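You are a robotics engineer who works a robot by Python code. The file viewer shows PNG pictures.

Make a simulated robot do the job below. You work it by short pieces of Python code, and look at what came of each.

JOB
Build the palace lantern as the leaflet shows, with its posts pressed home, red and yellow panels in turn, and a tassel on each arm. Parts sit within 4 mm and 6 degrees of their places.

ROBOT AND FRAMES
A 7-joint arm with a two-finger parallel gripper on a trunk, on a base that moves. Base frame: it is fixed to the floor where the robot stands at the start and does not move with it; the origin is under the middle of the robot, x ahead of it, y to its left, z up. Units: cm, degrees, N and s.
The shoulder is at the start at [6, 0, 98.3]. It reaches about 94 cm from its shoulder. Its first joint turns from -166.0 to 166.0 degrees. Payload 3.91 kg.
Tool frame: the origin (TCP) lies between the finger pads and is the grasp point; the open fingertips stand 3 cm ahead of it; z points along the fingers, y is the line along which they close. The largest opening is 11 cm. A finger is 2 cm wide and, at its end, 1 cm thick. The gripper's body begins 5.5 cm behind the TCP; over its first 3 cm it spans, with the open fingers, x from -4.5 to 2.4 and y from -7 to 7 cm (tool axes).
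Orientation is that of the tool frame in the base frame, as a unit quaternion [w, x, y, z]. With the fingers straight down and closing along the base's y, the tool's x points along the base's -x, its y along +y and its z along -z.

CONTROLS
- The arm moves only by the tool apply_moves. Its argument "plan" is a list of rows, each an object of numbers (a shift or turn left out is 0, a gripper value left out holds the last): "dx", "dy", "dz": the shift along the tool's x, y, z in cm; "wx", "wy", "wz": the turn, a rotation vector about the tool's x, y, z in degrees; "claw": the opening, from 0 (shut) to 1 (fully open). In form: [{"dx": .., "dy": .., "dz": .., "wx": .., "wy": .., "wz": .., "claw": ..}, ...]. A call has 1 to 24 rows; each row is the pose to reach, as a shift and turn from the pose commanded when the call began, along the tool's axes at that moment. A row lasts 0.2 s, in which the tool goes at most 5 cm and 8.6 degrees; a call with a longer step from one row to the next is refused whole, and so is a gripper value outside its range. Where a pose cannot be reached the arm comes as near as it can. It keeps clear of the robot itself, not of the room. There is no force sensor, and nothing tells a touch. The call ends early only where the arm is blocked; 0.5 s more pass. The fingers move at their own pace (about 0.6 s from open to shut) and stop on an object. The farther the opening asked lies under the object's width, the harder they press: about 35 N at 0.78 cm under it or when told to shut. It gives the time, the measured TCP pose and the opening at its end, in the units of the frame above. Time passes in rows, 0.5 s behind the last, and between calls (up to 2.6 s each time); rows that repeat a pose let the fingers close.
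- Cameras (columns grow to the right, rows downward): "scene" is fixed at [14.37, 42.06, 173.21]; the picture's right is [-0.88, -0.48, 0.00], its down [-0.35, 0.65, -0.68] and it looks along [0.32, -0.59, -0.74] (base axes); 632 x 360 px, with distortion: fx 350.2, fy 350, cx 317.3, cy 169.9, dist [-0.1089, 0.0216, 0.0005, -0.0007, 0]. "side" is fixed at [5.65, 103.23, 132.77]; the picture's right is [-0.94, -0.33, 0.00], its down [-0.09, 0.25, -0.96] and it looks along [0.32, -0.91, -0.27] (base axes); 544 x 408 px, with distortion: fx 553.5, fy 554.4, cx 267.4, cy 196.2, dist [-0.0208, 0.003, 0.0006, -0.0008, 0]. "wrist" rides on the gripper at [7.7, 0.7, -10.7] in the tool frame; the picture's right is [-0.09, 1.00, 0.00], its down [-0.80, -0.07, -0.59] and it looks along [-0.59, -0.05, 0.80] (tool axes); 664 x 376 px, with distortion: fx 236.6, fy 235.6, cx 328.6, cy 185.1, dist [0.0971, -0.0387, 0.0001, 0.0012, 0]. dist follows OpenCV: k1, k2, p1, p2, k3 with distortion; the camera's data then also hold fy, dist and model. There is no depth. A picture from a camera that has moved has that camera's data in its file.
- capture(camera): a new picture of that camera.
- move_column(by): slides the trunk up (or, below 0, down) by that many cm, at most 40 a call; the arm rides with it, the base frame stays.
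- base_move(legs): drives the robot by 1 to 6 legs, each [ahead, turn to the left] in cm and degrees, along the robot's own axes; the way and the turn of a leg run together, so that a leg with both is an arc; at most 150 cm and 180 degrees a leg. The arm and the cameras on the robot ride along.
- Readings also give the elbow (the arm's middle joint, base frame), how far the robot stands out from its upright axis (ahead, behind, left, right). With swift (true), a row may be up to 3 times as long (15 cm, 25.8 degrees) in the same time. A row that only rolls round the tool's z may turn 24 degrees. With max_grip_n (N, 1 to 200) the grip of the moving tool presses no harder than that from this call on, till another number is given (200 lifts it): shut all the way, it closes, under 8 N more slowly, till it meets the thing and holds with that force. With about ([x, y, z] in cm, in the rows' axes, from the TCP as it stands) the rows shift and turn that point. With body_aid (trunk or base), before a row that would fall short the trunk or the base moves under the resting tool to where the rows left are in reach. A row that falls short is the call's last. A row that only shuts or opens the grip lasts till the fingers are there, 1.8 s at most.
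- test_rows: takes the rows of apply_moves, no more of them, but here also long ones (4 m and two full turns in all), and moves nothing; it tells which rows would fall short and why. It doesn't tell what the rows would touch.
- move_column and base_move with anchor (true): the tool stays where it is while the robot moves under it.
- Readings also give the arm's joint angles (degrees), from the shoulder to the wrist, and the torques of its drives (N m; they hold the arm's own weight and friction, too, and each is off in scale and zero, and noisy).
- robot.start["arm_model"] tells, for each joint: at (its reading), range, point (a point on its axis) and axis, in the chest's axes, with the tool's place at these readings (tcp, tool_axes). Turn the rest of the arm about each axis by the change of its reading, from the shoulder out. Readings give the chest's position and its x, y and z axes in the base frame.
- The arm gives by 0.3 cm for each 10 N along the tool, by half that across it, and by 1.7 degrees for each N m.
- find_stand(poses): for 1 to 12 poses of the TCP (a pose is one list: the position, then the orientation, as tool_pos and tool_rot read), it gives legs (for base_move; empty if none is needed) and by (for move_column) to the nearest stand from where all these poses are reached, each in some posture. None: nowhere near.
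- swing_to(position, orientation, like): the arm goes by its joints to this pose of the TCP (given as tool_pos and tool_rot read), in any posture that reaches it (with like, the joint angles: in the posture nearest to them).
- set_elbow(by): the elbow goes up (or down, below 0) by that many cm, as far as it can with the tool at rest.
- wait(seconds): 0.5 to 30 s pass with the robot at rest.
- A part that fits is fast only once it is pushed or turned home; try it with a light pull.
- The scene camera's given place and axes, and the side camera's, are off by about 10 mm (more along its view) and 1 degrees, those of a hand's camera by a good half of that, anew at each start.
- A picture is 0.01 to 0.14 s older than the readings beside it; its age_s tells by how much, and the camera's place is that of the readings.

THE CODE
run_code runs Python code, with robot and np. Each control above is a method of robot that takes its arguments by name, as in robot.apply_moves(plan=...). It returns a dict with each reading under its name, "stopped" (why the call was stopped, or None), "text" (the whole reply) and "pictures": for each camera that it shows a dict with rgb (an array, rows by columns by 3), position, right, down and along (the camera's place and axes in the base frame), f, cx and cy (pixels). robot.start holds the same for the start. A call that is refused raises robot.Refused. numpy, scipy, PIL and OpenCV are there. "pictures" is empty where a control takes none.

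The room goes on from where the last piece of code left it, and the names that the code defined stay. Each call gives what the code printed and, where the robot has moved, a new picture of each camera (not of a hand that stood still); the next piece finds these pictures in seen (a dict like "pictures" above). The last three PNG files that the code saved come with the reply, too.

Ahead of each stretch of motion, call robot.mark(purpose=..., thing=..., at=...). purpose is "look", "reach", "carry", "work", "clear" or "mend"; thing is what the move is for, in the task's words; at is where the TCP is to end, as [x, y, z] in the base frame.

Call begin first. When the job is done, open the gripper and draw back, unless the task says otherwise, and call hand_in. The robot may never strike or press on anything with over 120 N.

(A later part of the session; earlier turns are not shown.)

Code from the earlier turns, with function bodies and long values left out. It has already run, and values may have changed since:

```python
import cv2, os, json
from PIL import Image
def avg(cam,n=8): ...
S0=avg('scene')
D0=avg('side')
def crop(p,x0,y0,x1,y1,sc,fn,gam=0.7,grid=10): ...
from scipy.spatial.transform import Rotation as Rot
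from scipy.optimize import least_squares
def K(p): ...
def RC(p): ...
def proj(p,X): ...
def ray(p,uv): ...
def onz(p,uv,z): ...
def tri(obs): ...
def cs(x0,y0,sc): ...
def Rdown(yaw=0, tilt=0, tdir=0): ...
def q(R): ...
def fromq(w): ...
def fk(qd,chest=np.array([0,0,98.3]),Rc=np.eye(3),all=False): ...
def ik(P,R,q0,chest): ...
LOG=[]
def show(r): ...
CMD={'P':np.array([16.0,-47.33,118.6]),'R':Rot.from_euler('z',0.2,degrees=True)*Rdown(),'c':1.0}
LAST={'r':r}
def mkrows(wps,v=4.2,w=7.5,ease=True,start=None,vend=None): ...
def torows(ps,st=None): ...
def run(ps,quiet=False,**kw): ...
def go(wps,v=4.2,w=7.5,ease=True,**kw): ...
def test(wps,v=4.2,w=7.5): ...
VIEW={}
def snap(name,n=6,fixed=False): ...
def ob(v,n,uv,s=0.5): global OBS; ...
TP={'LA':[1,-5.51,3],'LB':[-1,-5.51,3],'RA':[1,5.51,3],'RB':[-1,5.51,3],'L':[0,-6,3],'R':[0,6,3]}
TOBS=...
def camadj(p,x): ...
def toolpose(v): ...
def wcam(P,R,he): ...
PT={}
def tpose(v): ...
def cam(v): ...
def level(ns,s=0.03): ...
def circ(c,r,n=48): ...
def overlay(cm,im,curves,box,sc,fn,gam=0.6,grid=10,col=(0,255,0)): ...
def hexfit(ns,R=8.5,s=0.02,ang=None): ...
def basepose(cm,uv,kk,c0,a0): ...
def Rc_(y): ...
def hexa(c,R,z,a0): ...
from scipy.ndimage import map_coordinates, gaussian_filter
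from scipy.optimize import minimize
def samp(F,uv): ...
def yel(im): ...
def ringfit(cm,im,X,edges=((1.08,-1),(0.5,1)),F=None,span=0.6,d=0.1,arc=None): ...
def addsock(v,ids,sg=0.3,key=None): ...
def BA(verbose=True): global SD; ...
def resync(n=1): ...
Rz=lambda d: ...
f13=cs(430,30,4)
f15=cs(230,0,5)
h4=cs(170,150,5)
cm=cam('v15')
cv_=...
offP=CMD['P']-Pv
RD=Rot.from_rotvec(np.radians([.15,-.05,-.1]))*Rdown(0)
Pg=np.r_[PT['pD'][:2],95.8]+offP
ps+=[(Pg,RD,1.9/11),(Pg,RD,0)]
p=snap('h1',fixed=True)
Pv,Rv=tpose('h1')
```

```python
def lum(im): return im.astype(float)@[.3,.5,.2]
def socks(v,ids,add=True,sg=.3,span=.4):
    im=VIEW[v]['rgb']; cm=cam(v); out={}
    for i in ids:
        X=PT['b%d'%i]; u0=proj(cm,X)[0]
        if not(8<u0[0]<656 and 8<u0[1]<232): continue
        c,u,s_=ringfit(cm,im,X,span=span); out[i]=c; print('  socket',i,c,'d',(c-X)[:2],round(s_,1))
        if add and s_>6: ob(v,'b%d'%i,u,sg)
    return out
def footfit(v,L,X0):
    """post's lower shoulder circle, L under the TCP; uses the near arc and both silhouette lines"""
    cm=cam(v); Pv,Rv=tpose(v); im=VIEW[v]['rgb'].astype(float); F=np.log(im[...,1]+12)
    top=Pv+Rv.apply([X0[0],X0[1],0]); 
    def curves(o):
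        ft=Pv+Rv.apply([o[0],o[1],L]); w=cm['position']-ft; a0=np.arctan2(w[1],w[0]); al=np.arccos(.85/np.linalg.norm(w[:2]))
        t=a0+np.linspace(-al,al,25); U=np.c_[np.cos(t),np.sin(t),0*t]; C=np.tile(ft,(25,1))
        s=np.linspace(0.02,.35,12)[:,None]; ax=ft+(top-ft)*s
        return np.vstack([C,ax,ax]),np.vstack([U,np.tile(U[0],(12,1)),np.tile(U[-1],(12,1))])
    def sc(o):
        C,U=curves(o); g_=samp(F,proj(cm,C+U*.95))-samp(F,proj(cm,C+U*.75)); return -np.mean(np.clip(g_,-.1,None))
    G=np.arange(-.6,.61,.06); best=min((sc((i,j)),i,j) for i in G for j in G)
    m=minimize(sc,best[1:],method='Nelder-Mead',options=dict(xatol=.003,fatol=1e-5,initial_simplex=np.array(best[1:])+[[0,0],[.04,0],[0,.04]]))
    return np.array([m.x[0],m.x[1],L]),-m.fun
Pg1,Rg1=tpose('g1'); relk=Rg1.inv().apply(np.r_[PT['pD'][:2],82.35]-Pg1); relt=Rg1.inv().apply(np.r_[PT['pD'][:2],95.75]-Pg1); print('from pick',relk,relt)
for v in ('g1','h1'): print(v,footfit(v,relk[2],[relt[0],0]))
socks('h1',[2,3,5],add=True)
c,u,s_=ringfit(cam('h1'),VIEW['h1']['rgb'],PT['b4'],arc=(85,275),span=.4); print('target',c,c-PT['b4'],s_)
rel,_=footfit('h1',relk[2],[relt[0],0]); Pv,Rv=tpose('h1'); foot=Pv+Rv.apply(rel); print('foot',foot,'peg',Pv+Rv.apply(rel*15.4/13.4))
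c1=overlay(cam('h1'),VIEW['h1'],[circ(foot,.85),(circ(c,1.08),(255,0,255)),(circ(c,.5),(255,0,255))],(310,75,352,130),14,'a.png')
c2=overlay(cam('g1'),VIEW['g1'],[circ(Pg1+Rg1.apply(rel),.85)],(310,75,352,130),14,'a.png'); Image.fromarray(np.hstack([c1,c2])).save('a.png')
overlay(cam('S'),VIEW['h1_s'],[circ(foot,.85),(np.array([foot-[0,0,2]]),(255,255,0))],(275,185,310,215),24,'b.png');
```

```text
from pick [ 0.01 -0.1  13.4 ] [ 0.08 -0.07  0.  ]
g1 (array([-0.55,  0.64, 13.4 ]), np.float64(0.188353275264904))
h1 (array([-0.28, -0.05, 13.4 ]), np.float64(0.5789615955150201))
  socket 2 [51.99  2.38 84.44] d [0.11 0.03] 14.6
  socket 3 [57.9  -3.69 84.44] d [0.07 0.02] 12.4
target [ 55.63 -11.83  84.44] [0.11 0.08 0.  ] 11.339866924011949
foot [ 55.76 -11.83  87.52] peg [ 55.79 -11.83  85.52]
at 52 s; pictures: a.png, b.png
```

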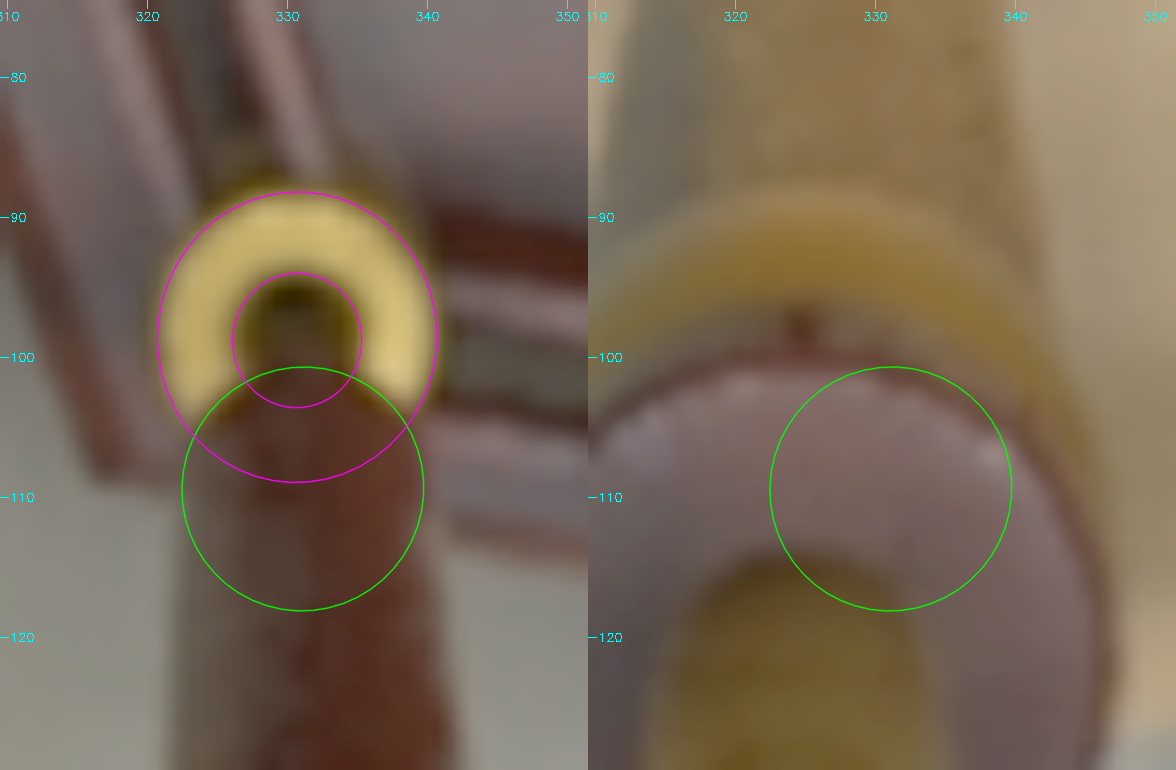

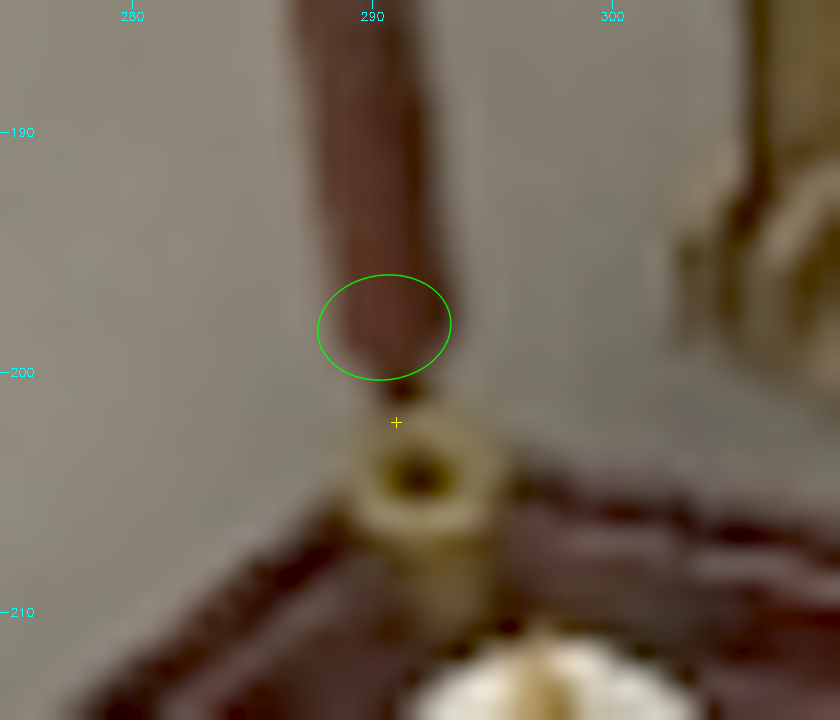

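```python
def cline(im,cm,X,zs,half=2.0):
    """sideways offset (cm, along the picture's right) of a dark post from the vertical through X"""
    F=im.astype(float)[...,1]; out=[]
    for z in zs:
        P=np.array([X[0],X[1],z]); w=P-cm['position']; s_=np.cross(w,[0,0,1.]); s_/=np.linalg.norm(s_)
        t=np.linspace(-half,half,161); pr=np.mean([map_coordinates(F,proj(cm,P+[0,0,dz]+t[:,None]*s_).T[::-1],order=3) for dz in (-.3,0,.3)],0)
        g_=np.gradient(pr); l=np.argmin(np.where((t<-.1)&(t>-1.4),g_,0)); r_=np.argmax(np.where((t>.1)&(t<1.4),g_,0))
        out.append((z,round((t[l]+t[r_])/2,2),round(t[r_]-t[l],2)))
    return s_.round(2),out
print(cline(VIEW['h1_s']['rgb'],cam('S'),PT['b4'],[86.3,88,89,90,91,92]))
print(cline(VIEW['h1_d']['rgb'],cam('D'),PT['b4'],[88.5,89,90,92,94,96]))
for n in ('pA','pB','pC','pF'): print(n,cline(D0['rgb'],cam('D'),PT[n],[83.2])[1],cline(S0['rgb'],cam('S'),PT[n],[84,88])[1])
print(ringfit(cam('S'),VIEW['h1_s']['rgb'],PT['b4'],d=.2), PT['b4'])
```

```text
(array([-0.8, -0.6,  0. ]), [(86.3, np.float64(-0.07), np.float64(0.75)), (88, np.float64(-0.05), np.float64(1.6)), (89, np.float64(-0.04), np.float64(1.58)), (90, np.float64(-0.09), np.float64(1.62)), (91, np.float64(-0.07), np.float64(1.6)), (92, np.float64(-0.04), np.float64(1.58))])
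(array([-0.92, -0.4 ,  0.  ]), [(88.5, np.float64(-0.02), np.float64(1.65)), (89, np.float64(-0.01), np.float64(1.68)), (90, np.float64(0.01), np.float64(1.62)), (92, np.float64(-0.24), np.float64(2.12)), (94, np.float64(-0.21), np.float64(2.08)), (96, np.float64(-0.14), np.float64(2.08))])
pA [(83.2, np.float64(0.0), np.float64(1.75))] [(84, np.float64(-0.1), np.float64(1.55)), (88, np.float64(-0.09), np.float64(1.62))]
pB [(83.2, np.float64(0.04), np.float64(1.73))] [(84, np.float64(-0.15), np.float64(1.45)), (88, np.float64(-0.05), np.float64(1.6))]
pC [(83.2, np.float64(0.09), np.float64(1.72))] [(84, np.float64(-0.05), np.float64(1.6)), (88, np.float64(-0.06), np.float64(1.58))]
pF [(83.2, np.float64(0.26), np.float64(1.42))] [(84, np.float64(-0.02), np.float64(1.75)), (88, np.float64(0.0), np.float64(1.75))]
(array([ 55.54, -11.88,  84.44]), array([291.98, 204.32]), np.float64(4.609030260687002)) [ 55.53 -11.91  84.44]
at 52 s; pictures: none, as the robot has not moved
```

```python
robot.mark(purpose='work',thing='post',at=[55.5,-11.85,97.8])
P=CMD['P']+[-.05,-.01,0]; 
go([(P+[0,0,-1.8],RD,0)],v=.7); p=snap('t',n=2); print(tpose('t')[0]-CMD['P'],LAST['r']['joint torques'])
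crop(p,280,40,390,200,5,'a.png');
```

```text
t 52.6 rows 4 cmd [ 55.49 -11.83  99.1 ] err [-0.21  0.    0.11] rot err [-0.04  0.28 -0.01] open 1.69 q [42.6, 29.7, 44.6, 107.5, -25.5, 53.5, 14.3] chest z 106.27 stopped None
[-0.13 -0.01  0.07] [0.28, -17.35, 4.01, -5.63, 0.06, -0.03, 0.04]
at 53 s; pictures: scene, wrist, side, a.png
```

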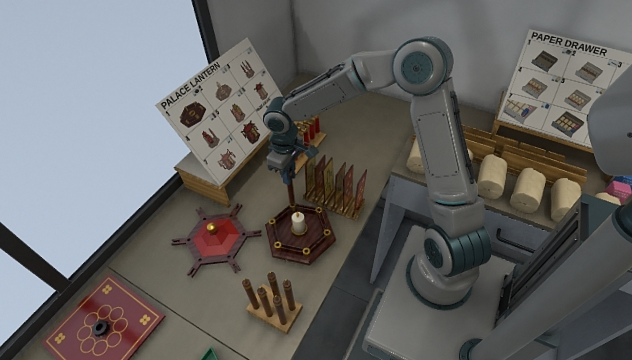

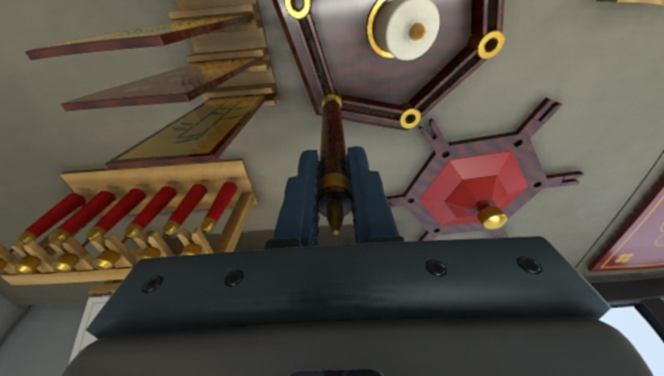

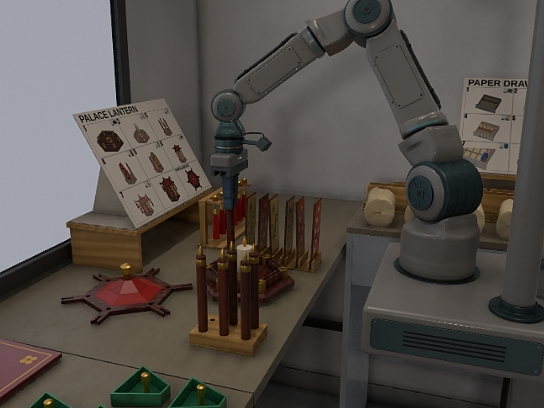

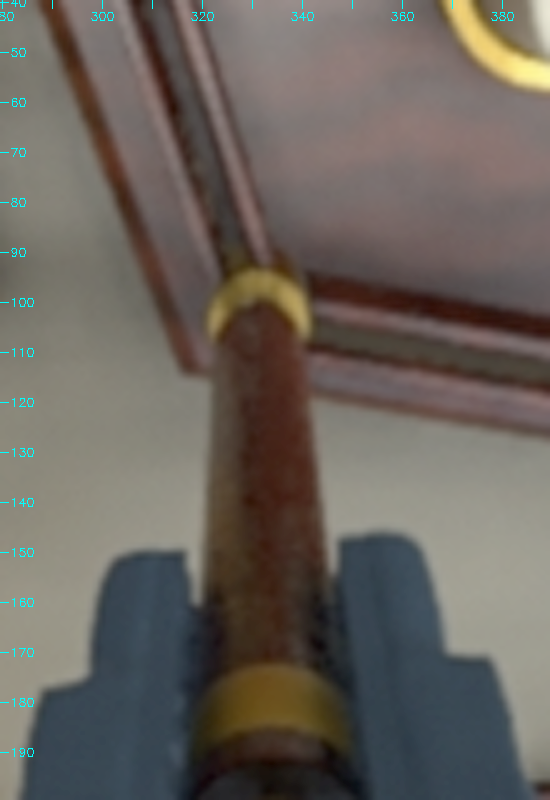

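```python
P=CMD['P'].copy()
go([([P[0]+.1,P[1],97.05],RD,0)],v=.6); p=snap('t2',fixed=True); print(tpose('t2')[0],LAST['r']['joint torques'])
c1=crop(VIEW['h1'],300,80,365,240,6,'a.png'); c2=crop(p,300,80,365,240,6,'a.png'); Image.fromarray(np.hstack([c1,c2])).save('a.png')
X=PT['b4']
overlay(cam('S'),VIEW['t2_s'],[circ(X,.85),(circ(X,1.08),(255,0,255))],(275,185,310,215),24,'b.png');
```

```text
t 53.9 rows 5 cmd [ 55.59 -11.83  97.05] err [-0.28  0.1   0.94] rot err [-0.15  0.28 -0.01] open 1.69 q [41.5, 31.0, 43.3, 108.0, -26.7, 51.9, 15.1] chest z 106.34 stopped None
[ 55.3  -11.79  97.92] [0.23, -8.79, 0.95, -3.07, -0.33, -1.04, 0.0]
at 54 s; pictures: scene, wrist, side, a.png, b.png
```

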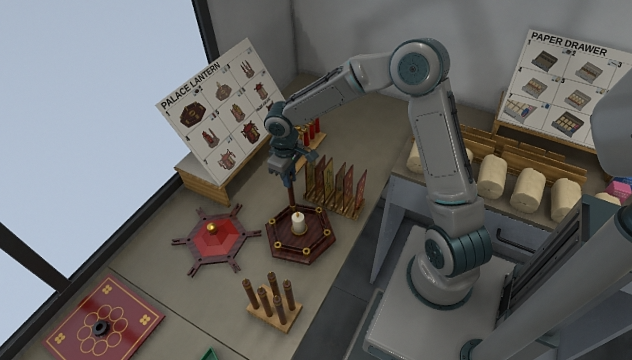

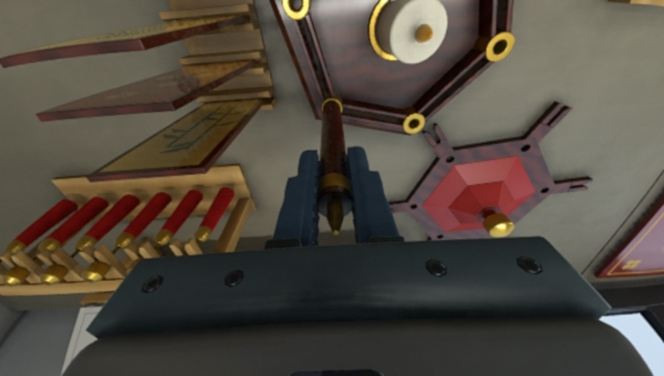

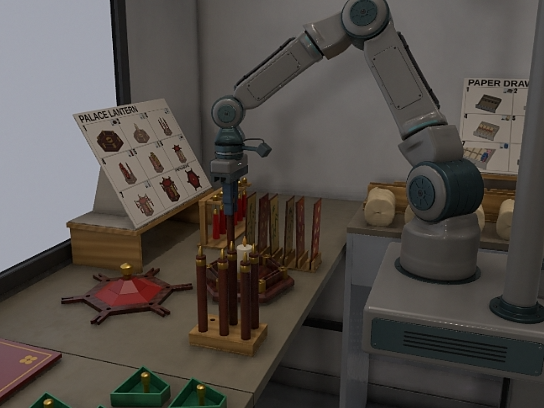

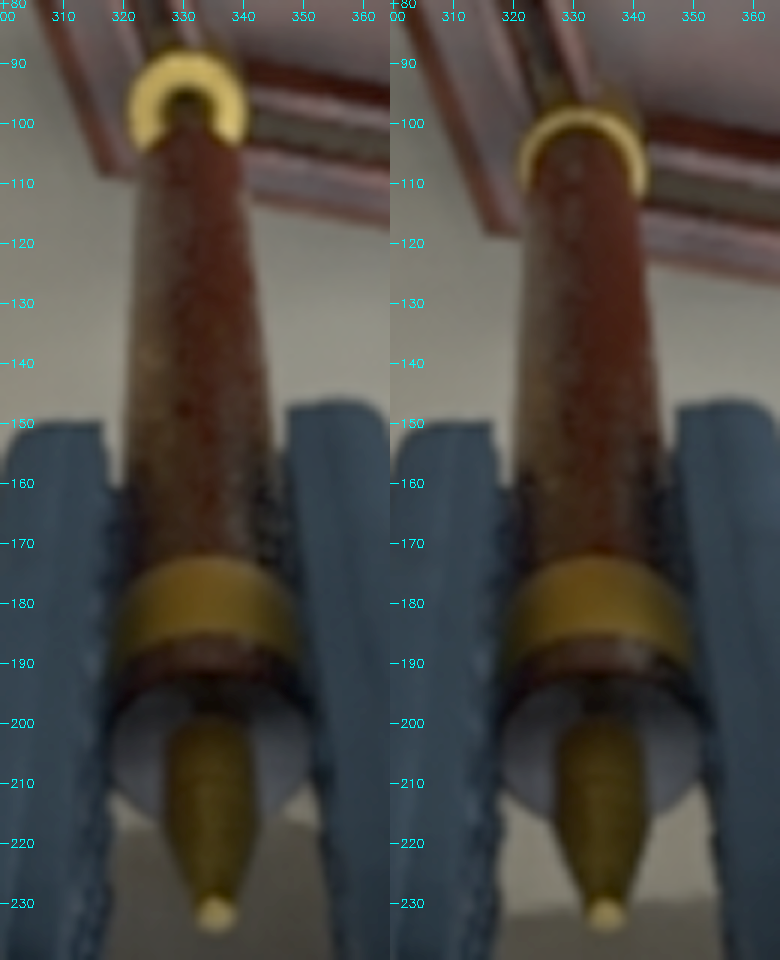

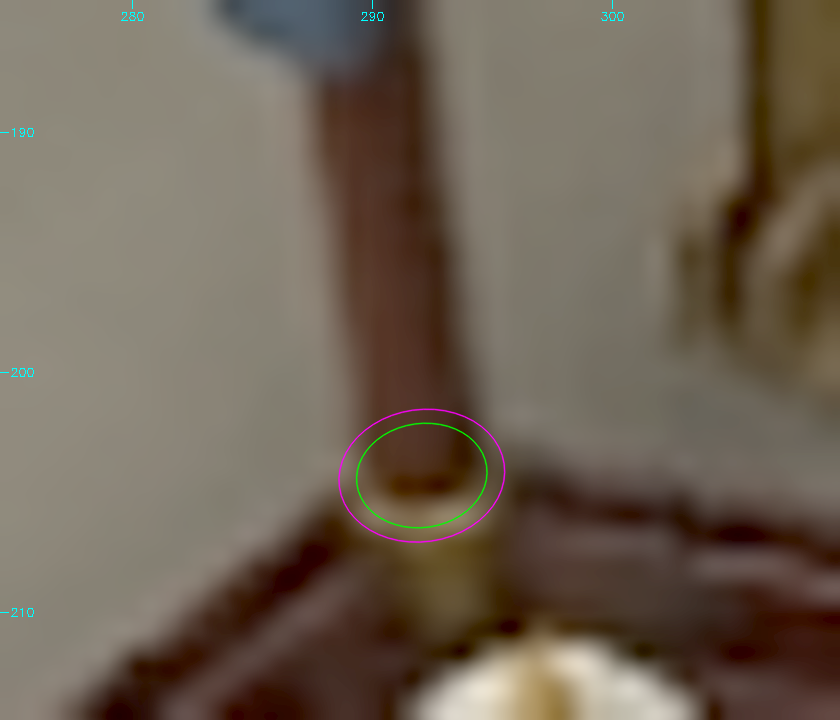

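```python
P=CMD['P'].copy()
go([([P[0]+.1,P[1]-.05,96.4],RD,0)],v=.35); p=snap('t3',fixed=True); print(tpose('t3')[0],LAST['r']['joint torques'])
c1=crop(VIEW['t2'],300,80,365,240,6,'a.png'); c2=crop(p,300,80,365,240,6,'a.png'); Image.fromarray(np.hstack([c1,c2])).save('a.png')
c1=overlay(cam('S'),VIEW['t2_s'],[],(275,185,310,215),18,'b.png');c2=overlay(cam('S'),VIEW['t3_s'],[],(275,185,310,215),18,'b.png'); Image.fromarray(np.hstack([c1,c2])).save('b.png')
for v in ('h1','t2','t3'): socks(v,[2,3],add=False)
```

```text
t 54.8 rows 3 cmd [ 55.69 -11.88  96.4 ] err [-0.18 -0.03  1.2 ] rot err [-0.26 -0.29  0.1 ] open 1.7 q [41.2, 31.3, 43.0, 108.2, -27.1, 51.0, 15.4] chest z 106.39 stopped None
[ 55.53 -11.89  97.6 ] [0.91, -6.14, 0.82, -2.38, -0.31, -1.23, -0.07]
  socket 2 [51.99  2.38 84.44] d [0.11 0.03] 14.6
  socket 3 [57.9  -3.69 84.44] d [0.07 0.02] 12.4
  socket 2 [51.83  2.42 84.44] d [-0.05  0.07] 14.5
  socket 3 [57.76 -3.64 84.44] d [-0.06  0.07] 12.8
  socket 2 [52.    2.32 84.44] d [ 0.11 -0.04] 14.5
  socket 3 [57.91 -3.75 84.44] d [ 0.09 -0.04] 13.0
at 55 s; pictures: scene, wrist, side, a.png, b.png
```

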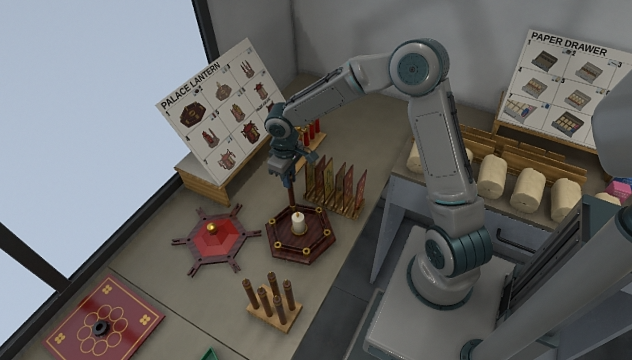

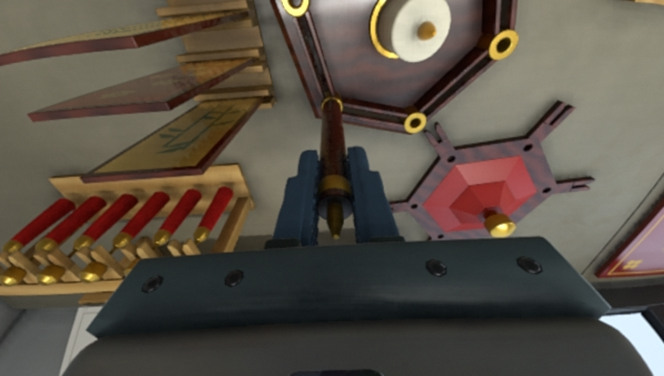

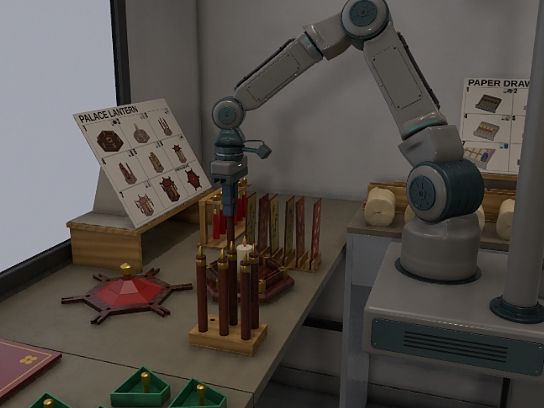

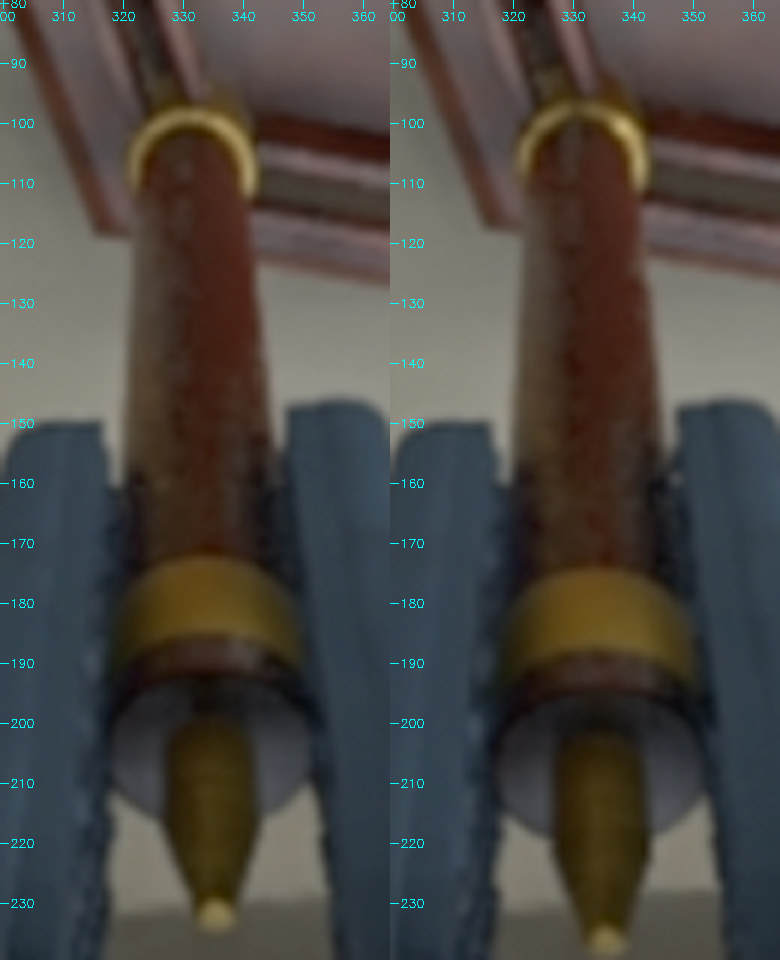

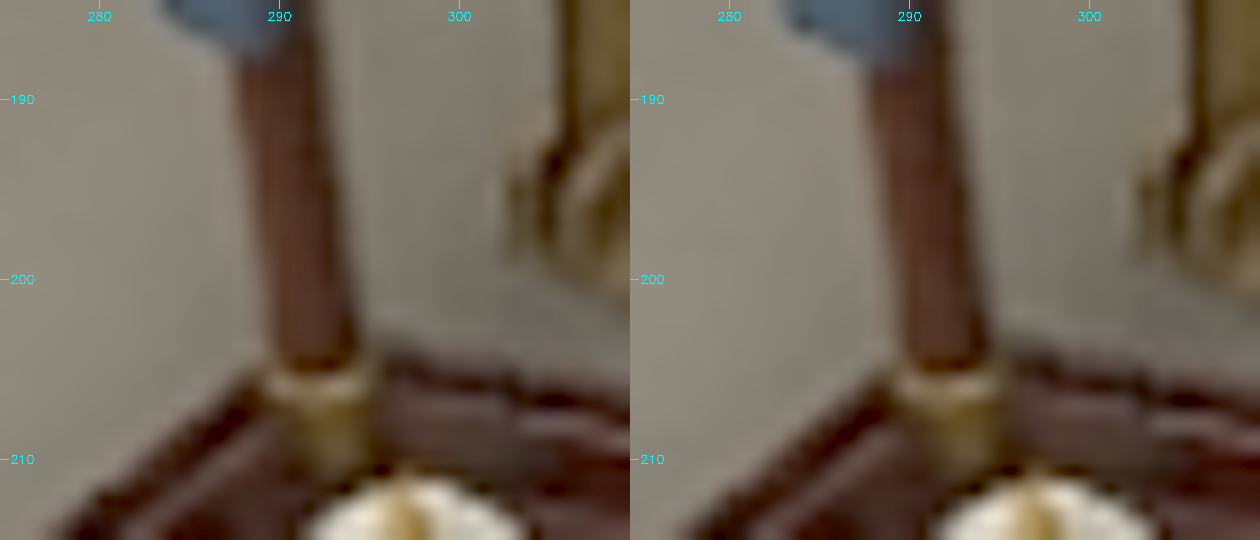

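```python
cS=cam('S'); X=PT['b4']; w=cS['position']-X; w[2]=0; w/=np.linalg.norm(w)
zs=np.arange(83,87.01,.25)
for v in ('t2_s','t3_s'):
    im=VIEW[v]['rgb'].astype(float); im=im/np.mean(im[185:200,296:300,1])*120
    uv_=proj(cS,np.c_[np.full(len(zs),X[0]+.85*w[0]),np.full(len(zs),X[1]+.85*w[1]),zs]); print(v,map_coordinates(im[...,1],uv_.T[::-1],order=3).round(0))
print(zs)
# camera motion between t2 and t3 from the background
g2=cv2.cvtColor(VIEW['t2']['rgb'],cv2.COLOR_RGB2GRAY); g3=cv2.cvtColor(VIEW['t3']['rgb'],cv2.COLOR_RGB2GRAY)
def track(g2,g3,uv,win=15):
    p0=np.array(uv,np.float32).reshape(-1,1,2); p1,st,_=cv2.calcOpticalFlowPyrLK(g2,g3,p0,None,winSize=(win,win),maxLevel=2,criteria=(3,50,.001)); return p1.reshape(-1,2)
c2=cam('t2'); names=['b2','b3','hole1','hole2','hole3','hole4','p0far','p0near','p1far','p1near','trk','t0','t1','t2','t3','t4']
Xs=np.array([PT[n] for n in names]); u2=proj(c2,Xs); ok=(u2[:,0]>8)&(u2[:,1]>8)&(u2[:,1]<238); Xs=Xs[ok]; u2=u2[ok]; u3=track(g2,g3,u2)
s=least_squares(lambda x:(proj(camadj(c2,x),Xs)-u3).ravel(),np.zeros(6),loss='soft_l1',f_scale=.2); c3=camadj(c2,s.x); print(len(Xs),np.abs(s.fun).mean(),c3['position']-c2['position'])
for nm,u in dict(tip=(335.2,232),band=(334,172)).items():
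    u_=track(g2,g3,[u],11)[0]; r_=0 if nm=='tip' else .9
    for cm_,uu in ((c2,u),(c3,u_)):
        d=ray(cm_,uu)[0]; print(nm,uu,'z if it stands over the socket',(cm_['position']+d*(X[0]-r_-cm_['position'][0])/d[0]))
```

```text
t2_s [ 60.  60.  59.  60.  71.  93. 110.  93.  46.  14.  17.  29.  31.  29.  29.  30.  31.]
t3_s [ 60.  60.  58.  59.  70.  94. 112.  94.  46.  14.  17.  29.  31.  29.  29.  30.  31.]
[83.   83.25 83.5  83.75 84.   84.25 84.5  84.75 85.   85.25 85.5  85.75 86.   86.25 86.5  86.75 87.  ]
11 0.1679698694249994 [ 0.02 -0.01 -0.36]
tip (335.2, 232) z if it stands over the socket [ 55.53 -11.8  100.69]
tip [334.97 236.6 ] z if it stands over the socket [ 55.53 -11.81 100.72]
band (334, 172) z if it stands over the socket [ 54.63 -11.72  97.22]
band [335.03 173.6 ] z if it stands over the socket [ 54.63 -11.67  97.23]
at 55 s; pictures: none, as the robot has not moved
```

```python
P=CMD['P'].copy()
go([([55.58,-11.88,98.0],RD,0)],v=.6); p=snap('t4',fixed=True); print(tpose('t4')[0],LAST['r']['joint torques'])
c1=crop(VIEW['t3'],280,80,440,150,6,'a.png'); c2=crop(p,280,80,440,150,6,'a.png'); Image.fromarray(np.vstack([c1,c2])).save('a.png')
c1=crop(VIEW['t3_s'],275,185,330,225,12,'b.png');c2=crop(VIEW['t4_s'],275,185,330,225,12,'b.png'); Image.fromarray(np.hstack([c1,c2])).save('b.png')
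ga=cv2.cvtColor(VIEW['t3_s']['rgb'],cv2.COLOR_RGB2GRAY); gb=cv2.cvtColor(VIEW['t4_s']['rgb'],cv2.COLOR_RGB2GRAY)
u=proj(cS,np.array([PT['b%d'%i] for i in range(6)])); print(track(ga,gb,u,9)-u)
```

```text
t 56.0 rows 4 cmd [ 55.58 -11.88  98.  ] err [-0.14  0.09  0.16] rot err [-0.15 -0.18 -0.01] open 1.69 q [41.6, 30.4, 43.3, 108.1, -26.2, 51.7, 14.8] chest z 106.25 stopped None
[ 55.48 -11.77  98.09] [0.5, -18.92, 3.46, -5.7, 0.02, -0.05, 0.03]
[[ 0.01  0.  ]
 [ 0.01 -0.  ]
 [-0.    0.  ]
 [ 0.02 -0.01]
 [-0.03 -0.17]
 [ 0.01 -0.01]]
at 56 s; pictures: scene, wrist, side, a.png, b.png
```

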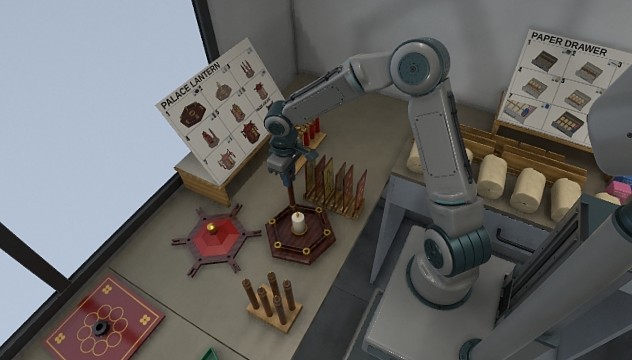

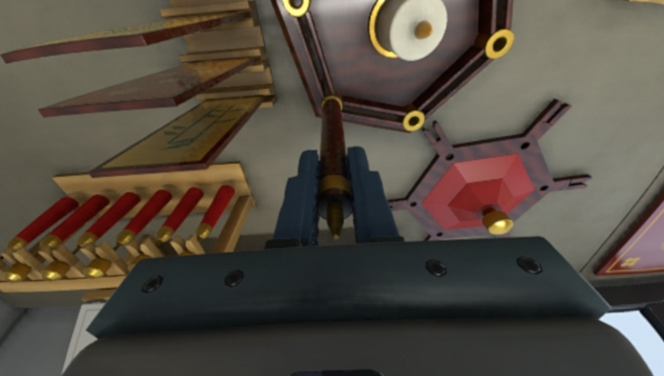

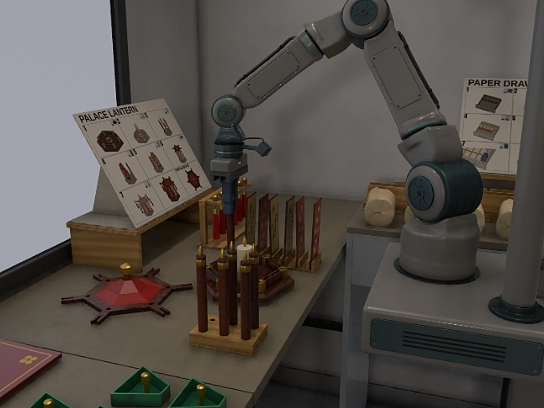

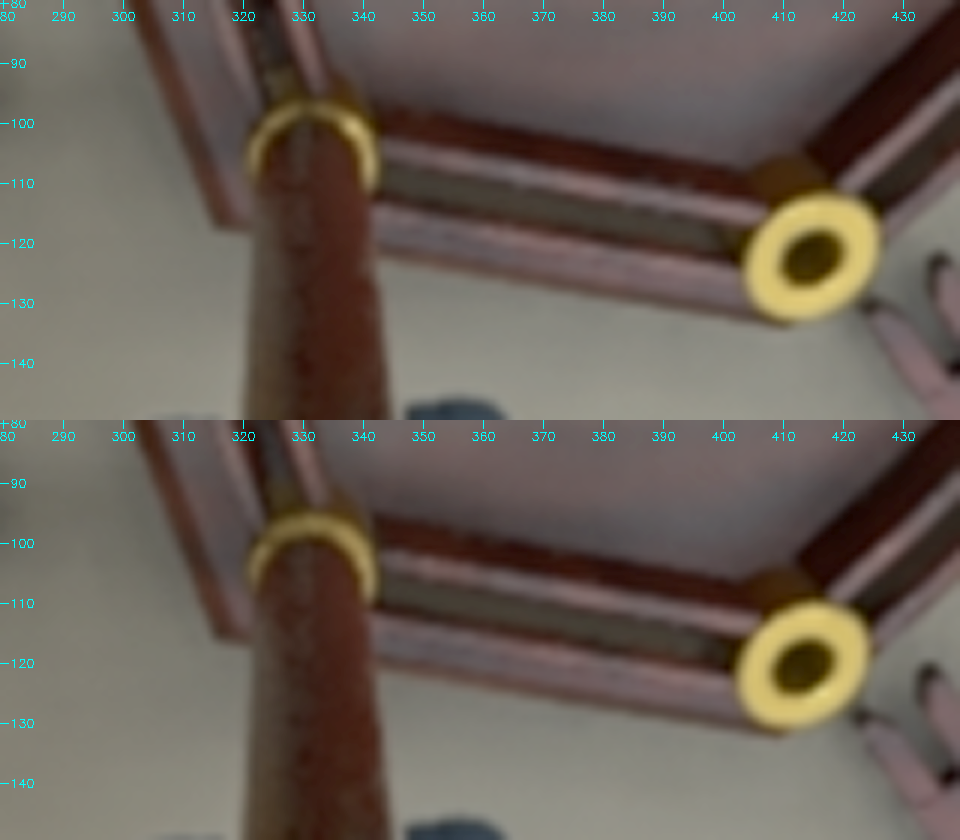

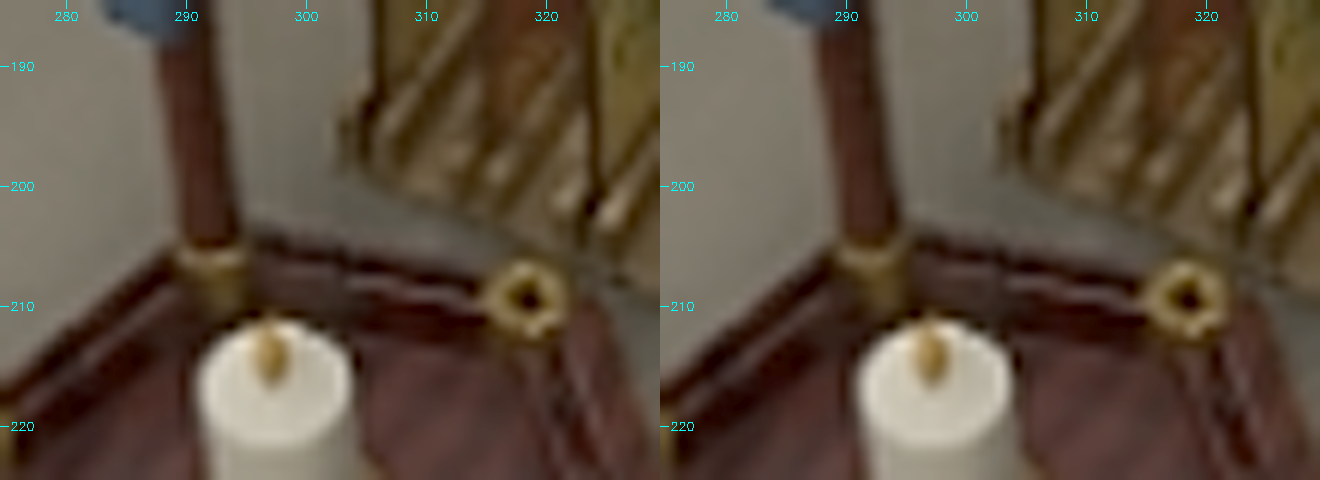

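```python
for v in ('t3_s','t4_s'):
    im=VIEW[v]['rgb'].astype(float); im=im/np.mean(im[185:200,296:300,1])*120
    uv_=proj(cS,np.c_[np.full(len(zs),X[0]+.85*w[0]),np.full(len(zs),X[1]+.85*w[1]),zs]); print(v,map_coordinates(im[...,1],uv_.T[::-1],order=3).round(0))
g4=cv2.cvtColor(VIEW['t4']['rgb'],cv2.COLOR_RGB2GRAY)
u4=track(g2,g4,u2); s=least_squares(lambda x:(proj(camadj(c2,x),Xs)-u4).ravel(),np.zeros(6),loss='soft_l1',f_scale=.2); c4=camadj(c2,s.x); print(np.abs(s.fun).mean(),c4['position']-c2['position'])
u_=track(g3,g4,[(334.97,236.6)],11)[0]; d=ray(c4,u_)[0]; print(u_,c4['position']+d*(X[0]-c4['position'][0])/d[0])
# same edge for the posts in the rack
for n in ('pA','pB','pC','pF'):
    Y=PT[n]; w2=cS['position']-Y; w2[2]=0; w2/=np.linalg.norm(w2); z2=zs-2.04
    uv_=proj(cS,np.c_[np.full(len(zs),Y[0]+.85*w2[0]),np.full(len(zs),Y[1]+.85*w2[1]),z2]); print(n,map_coordinates(S0['rgb'][...,1].astype(float),uv_.T[::-1],order=3).round(0))
for e_ in LOG[-6:]: print(e_['P'],e_['r']['tool_pos'],e_['r']['joint torques'])
c=[crop(VIEW[v],310,85,352,125,10,'a.png') for v in ('t','t2','t3','t4')]; Image.fromarray(np.hstack(c)).save('a.png')
c=[crop(VIEW[v],215,170,245,260,10,'a.png') for v in ('h1_d','t2_d','t3_d','t4_d')]; Image.fromarray(np.hstack(c)).save('b.png')
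```

```text
t3_s [ 60.  60.  58.  59.  70.  94. 112.  94.  46.  14.  17.  29.  31.  29.  29.  30.  31.]
t4_s [ 59.  61.  60.  62.  73.  92. 107.  97.  62.  33.  25.  28.  31.  32.  31.  30.  31.]
Traceback (most recent call last):
  File "code44", line 6, in <module>
    u4=track(g2,g4,u2); s=least_squares(lambda x:(proj(camadj(c2,x),Xs)-u4).ravel(),np.zeros(6),loss='soft_l1',f_scale=.2); c4=camadj(c2,s.x); print(np.abs(s.fun).mean(),c4['position']-c2['position'])
                          ~~~~~~~~~~~~~^^^^^^^^^^^^^^^^^^^^^^^^^^^^^^^^^^^^^^^^^^^^^^^^^^^^^^^^^^^^^^^^^^^^^^^^^^^^^^^^^^^
  File "code44", line 6, in <lambda>
    u4=track(g2,g4,u2); s=least_squares(lambda x:(proj(camadj(c2,x),Xs)-u4).ravel(),np.zeros(6),loss='soft_l1',f_scale=.2); c4=camadj(c2,s.x); print(np.abs(s.fun).mean(),c4['position']-c2['position'])
                                                       ~~~~~~^^^^^^
  File "code13", line 28, in camadj
    p2=dict(p); M=RC(p).T
ValueError: dictionary update sequence element #0 has length 660; 2 is required
at 56 s; pictures: none, as the robot has not moved
```

```python
cm2=cam('t2')
s=least_squares(lambda x:(proj(camadj(cm2,x),Xs)-u4).ravel(),np.zeros(6),loss='soft_l1',f_scale=.2); cm4=camadj(cm2,s.x); print(np.abs(s.fun).mean(),cm4['position']-cm2['position'])
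u_=track(g3,g4,[(334.97,236.6)],11)[0]; d=ray(cm4,u_)[0]; print(u_,cm4['position']+d*(X[0]-cm4['position'][0])/d[0])
for n in ('pA','pB','pC','pF'):
    Y=PT[n]; w2=cS['position']-Y; w2[2]=0; w2/=np.linalg.norm(w2); z2=zs-2.04
    uv_=proj(cS,np.c_[np.full(len(zs),Y[0]+.85*w2[0]),np.full(len(zs),Y[1]+.85*w2[1]),z2]); print(n,map_coordinates(S0['rgb'][...,1].astype(float),uv_.T[::-1],order=3).round(0))
for e_ in LOG[-6:]: print(e_['P'],e_['r']['tool_pos'],e_['r']['joint torques'])
c=[crop(VIEW[v],310,85,352,125,8,'a.png') for v in ('t','t2','t3','t4')]; Image.fromarray(np.hstack(c)).save('a.png')
c=[crop(VIEW[v],215,170,245,260,10,'b.png') for v in ('h1_d','t2_d','t3_d','t4_d')]; Image.fromarray(np.hstack(c)).save('b.png')
```

```text
0.1353077935063599 [ 0.07 -0.03  0.17]
[334.97 236.73] [ 55.53 -11.84 101.26]
pA [111. 111. 112. 113. 108.  93.  69.  44.  27.  23.  27.  32.  34.  34.  34.  33.  33.]
pB [102. 103. 106. 108. 101.  79.  50.  27.  20.  24.  32.  35.  36.  36.  36.  37.  37.]
pC [96. 97. 97. 92. 79. 59. 41. 30. 28. 31. 35. 36. 36. 36. 36. 36. 36.]
pF [80. 81. 80. 73. 59. 43. 30. 23. 21. 23. 26. 28. 29. 30. 30. 31. 31.]
[47.64 15.67 95.71] [47.71, 15.59, 95.75] [-0.01, -17.44, 4.14, -4.53, 0.04, -0.09, 0.07]
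[ 55.54 -11.82 100.9 ] [55.45, -11.83, 101.01] [0.23, -17.23, 3.59, -6.58, -0.02, 0.06, 0.08]
[ 55.49 -11.83  99.1 ] [55.28, -11.83, 99.21] [0.28, -17.35, 4.01, -5.63, 0.06, -0.03, 0.04]
[ 55.59 -11.83  97.05] [55.31, -11.73, 97.99] [0.23, -8.79, 0.95, -3.07, -0.33, -1.04, 0.0]
[ 55.69 -11.88  96.4 ] [55.51, -11.91, 97.6] [0.91, -6.14, 0.82, -2.38, -0.31, -1.23, -0.07]
[ 55.58 -11.88  98.  ] [55.44, -11.79, 98.16] [0.5, -18.92, 3.46, -5.7, 0.02, -0.05, 0.03]
at 56 s; pictures: a.png, b.png
```

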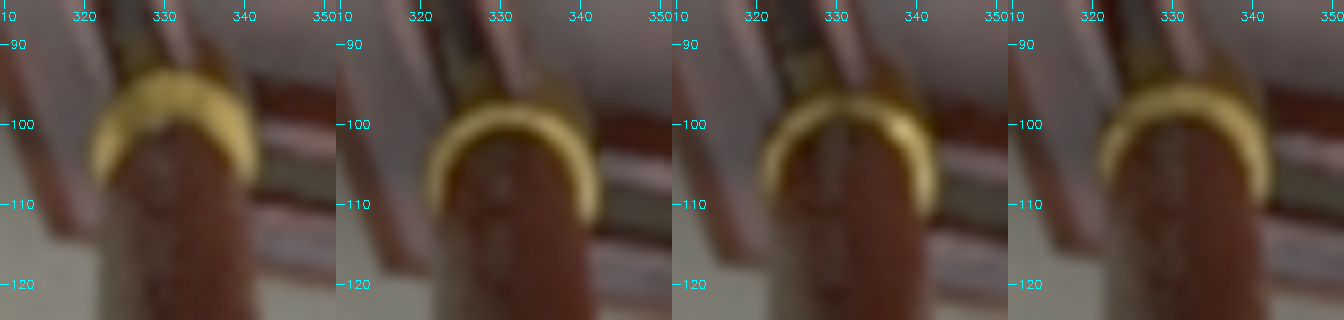

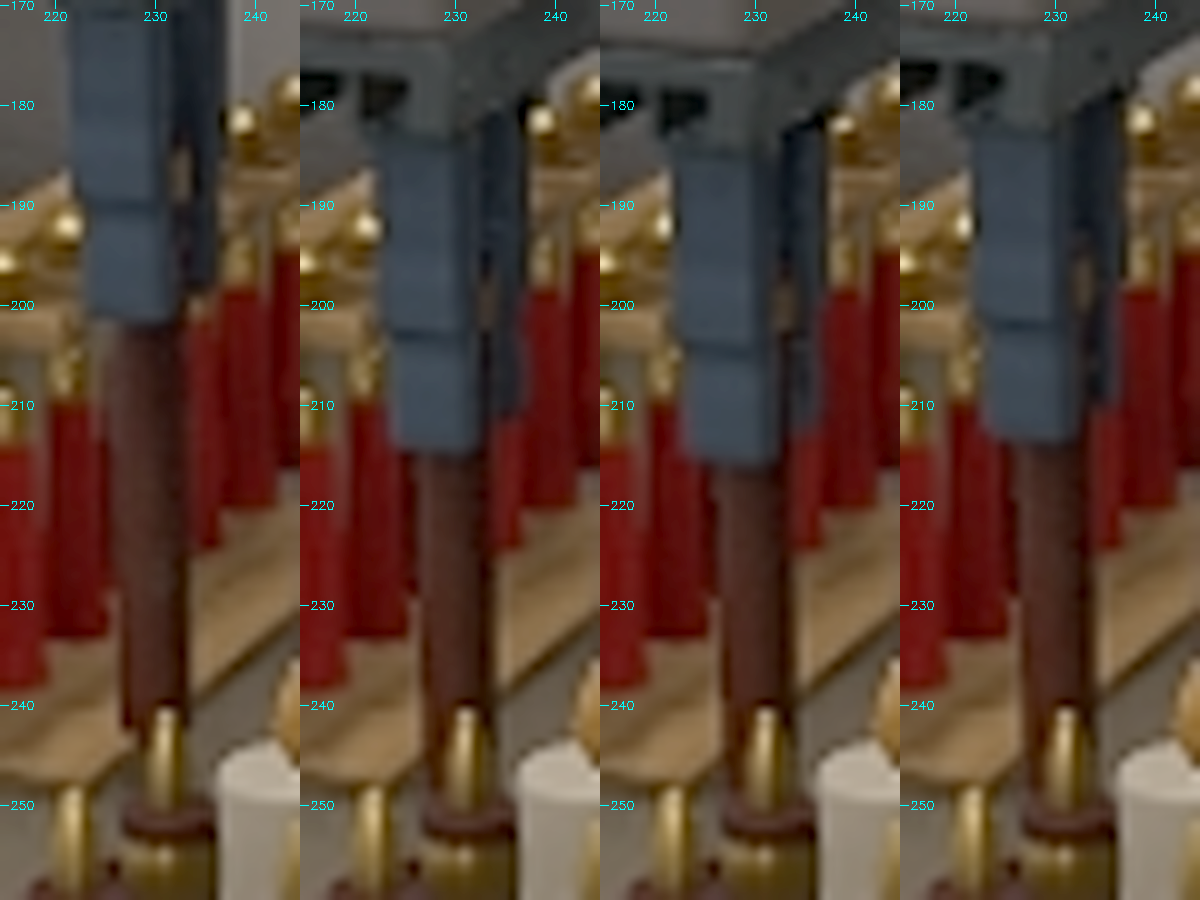

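```python
robot.mark(purpose='work',thing='post',at=[55.55,-11.88,97.6])
go([([55.68,-11.9,96.5],RD,0)],v=.5); print(LAST['r']['joint torques']); p=snap('t5',fixed=True); print(tpose('t5')[0])
robot.mark(purpose='clear',thing='post',at=[55.5,-11.9,104.5])
P=np.array([55.62,-11.9,97.3])
ps=[(P,RD,1.9/11),(P+[0,0,.2],RD,2.6/11)]; st=dict(P=ps[-1][0],R=RD,c=2.6/11)
ps+=mkrows([([55.6,-11.9,104.3],RD,2.7,3.5),([52,-2,105.5],RD,2.7),([43.5,15.6,103.2],RD,2.7)],start=st)
robot.mark(purpose='reach',thing='post',at=[43.5,15.5,95.8])
run(ps); p=snap('v16',fixed=True)
X=PT['b4']
overlay(cam('D'),VIEW['v16_d'],[circ([X[0],X[1],84.44+14.47],.85),np.array([[X[0],X[1],100.77]]),(circ(X,1.08),(255,0,255))],(205,175,265,275),11,'a.png')
crop(p,100,0,430,230,4,'b.png',grid=20);
```

```text
t 57.2 rows 5 cmd [ 55.68 -11.9   96.5 ] err [-0.29 -0.02  1.11] rot err [-0.15 -0.18  0.1 ] open 1.69 q [41.0, 31.1, 42.7, 108.2, -26.7, 51.0, 15.1] chest z 106.39 stopped None
[0.3, -7.88, 0.32, -2.12, -0.17, -0.56, -0.03]
[ 55.46 -11.92  97.58]
t 60.5 rows 14 cmd [ 43.5  15.6 103.2] err [-0.03 -0.13  0.25] rot err [-0.26 -0.18  0.1 ] open 2.59 q [17.0, 17.9, 55.5, 117.6, -18.5, 53.5, 48.8] chest z 106.19 stopped None
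at 61 s; pictures: scene, wrist, side, a.png, b.png
```

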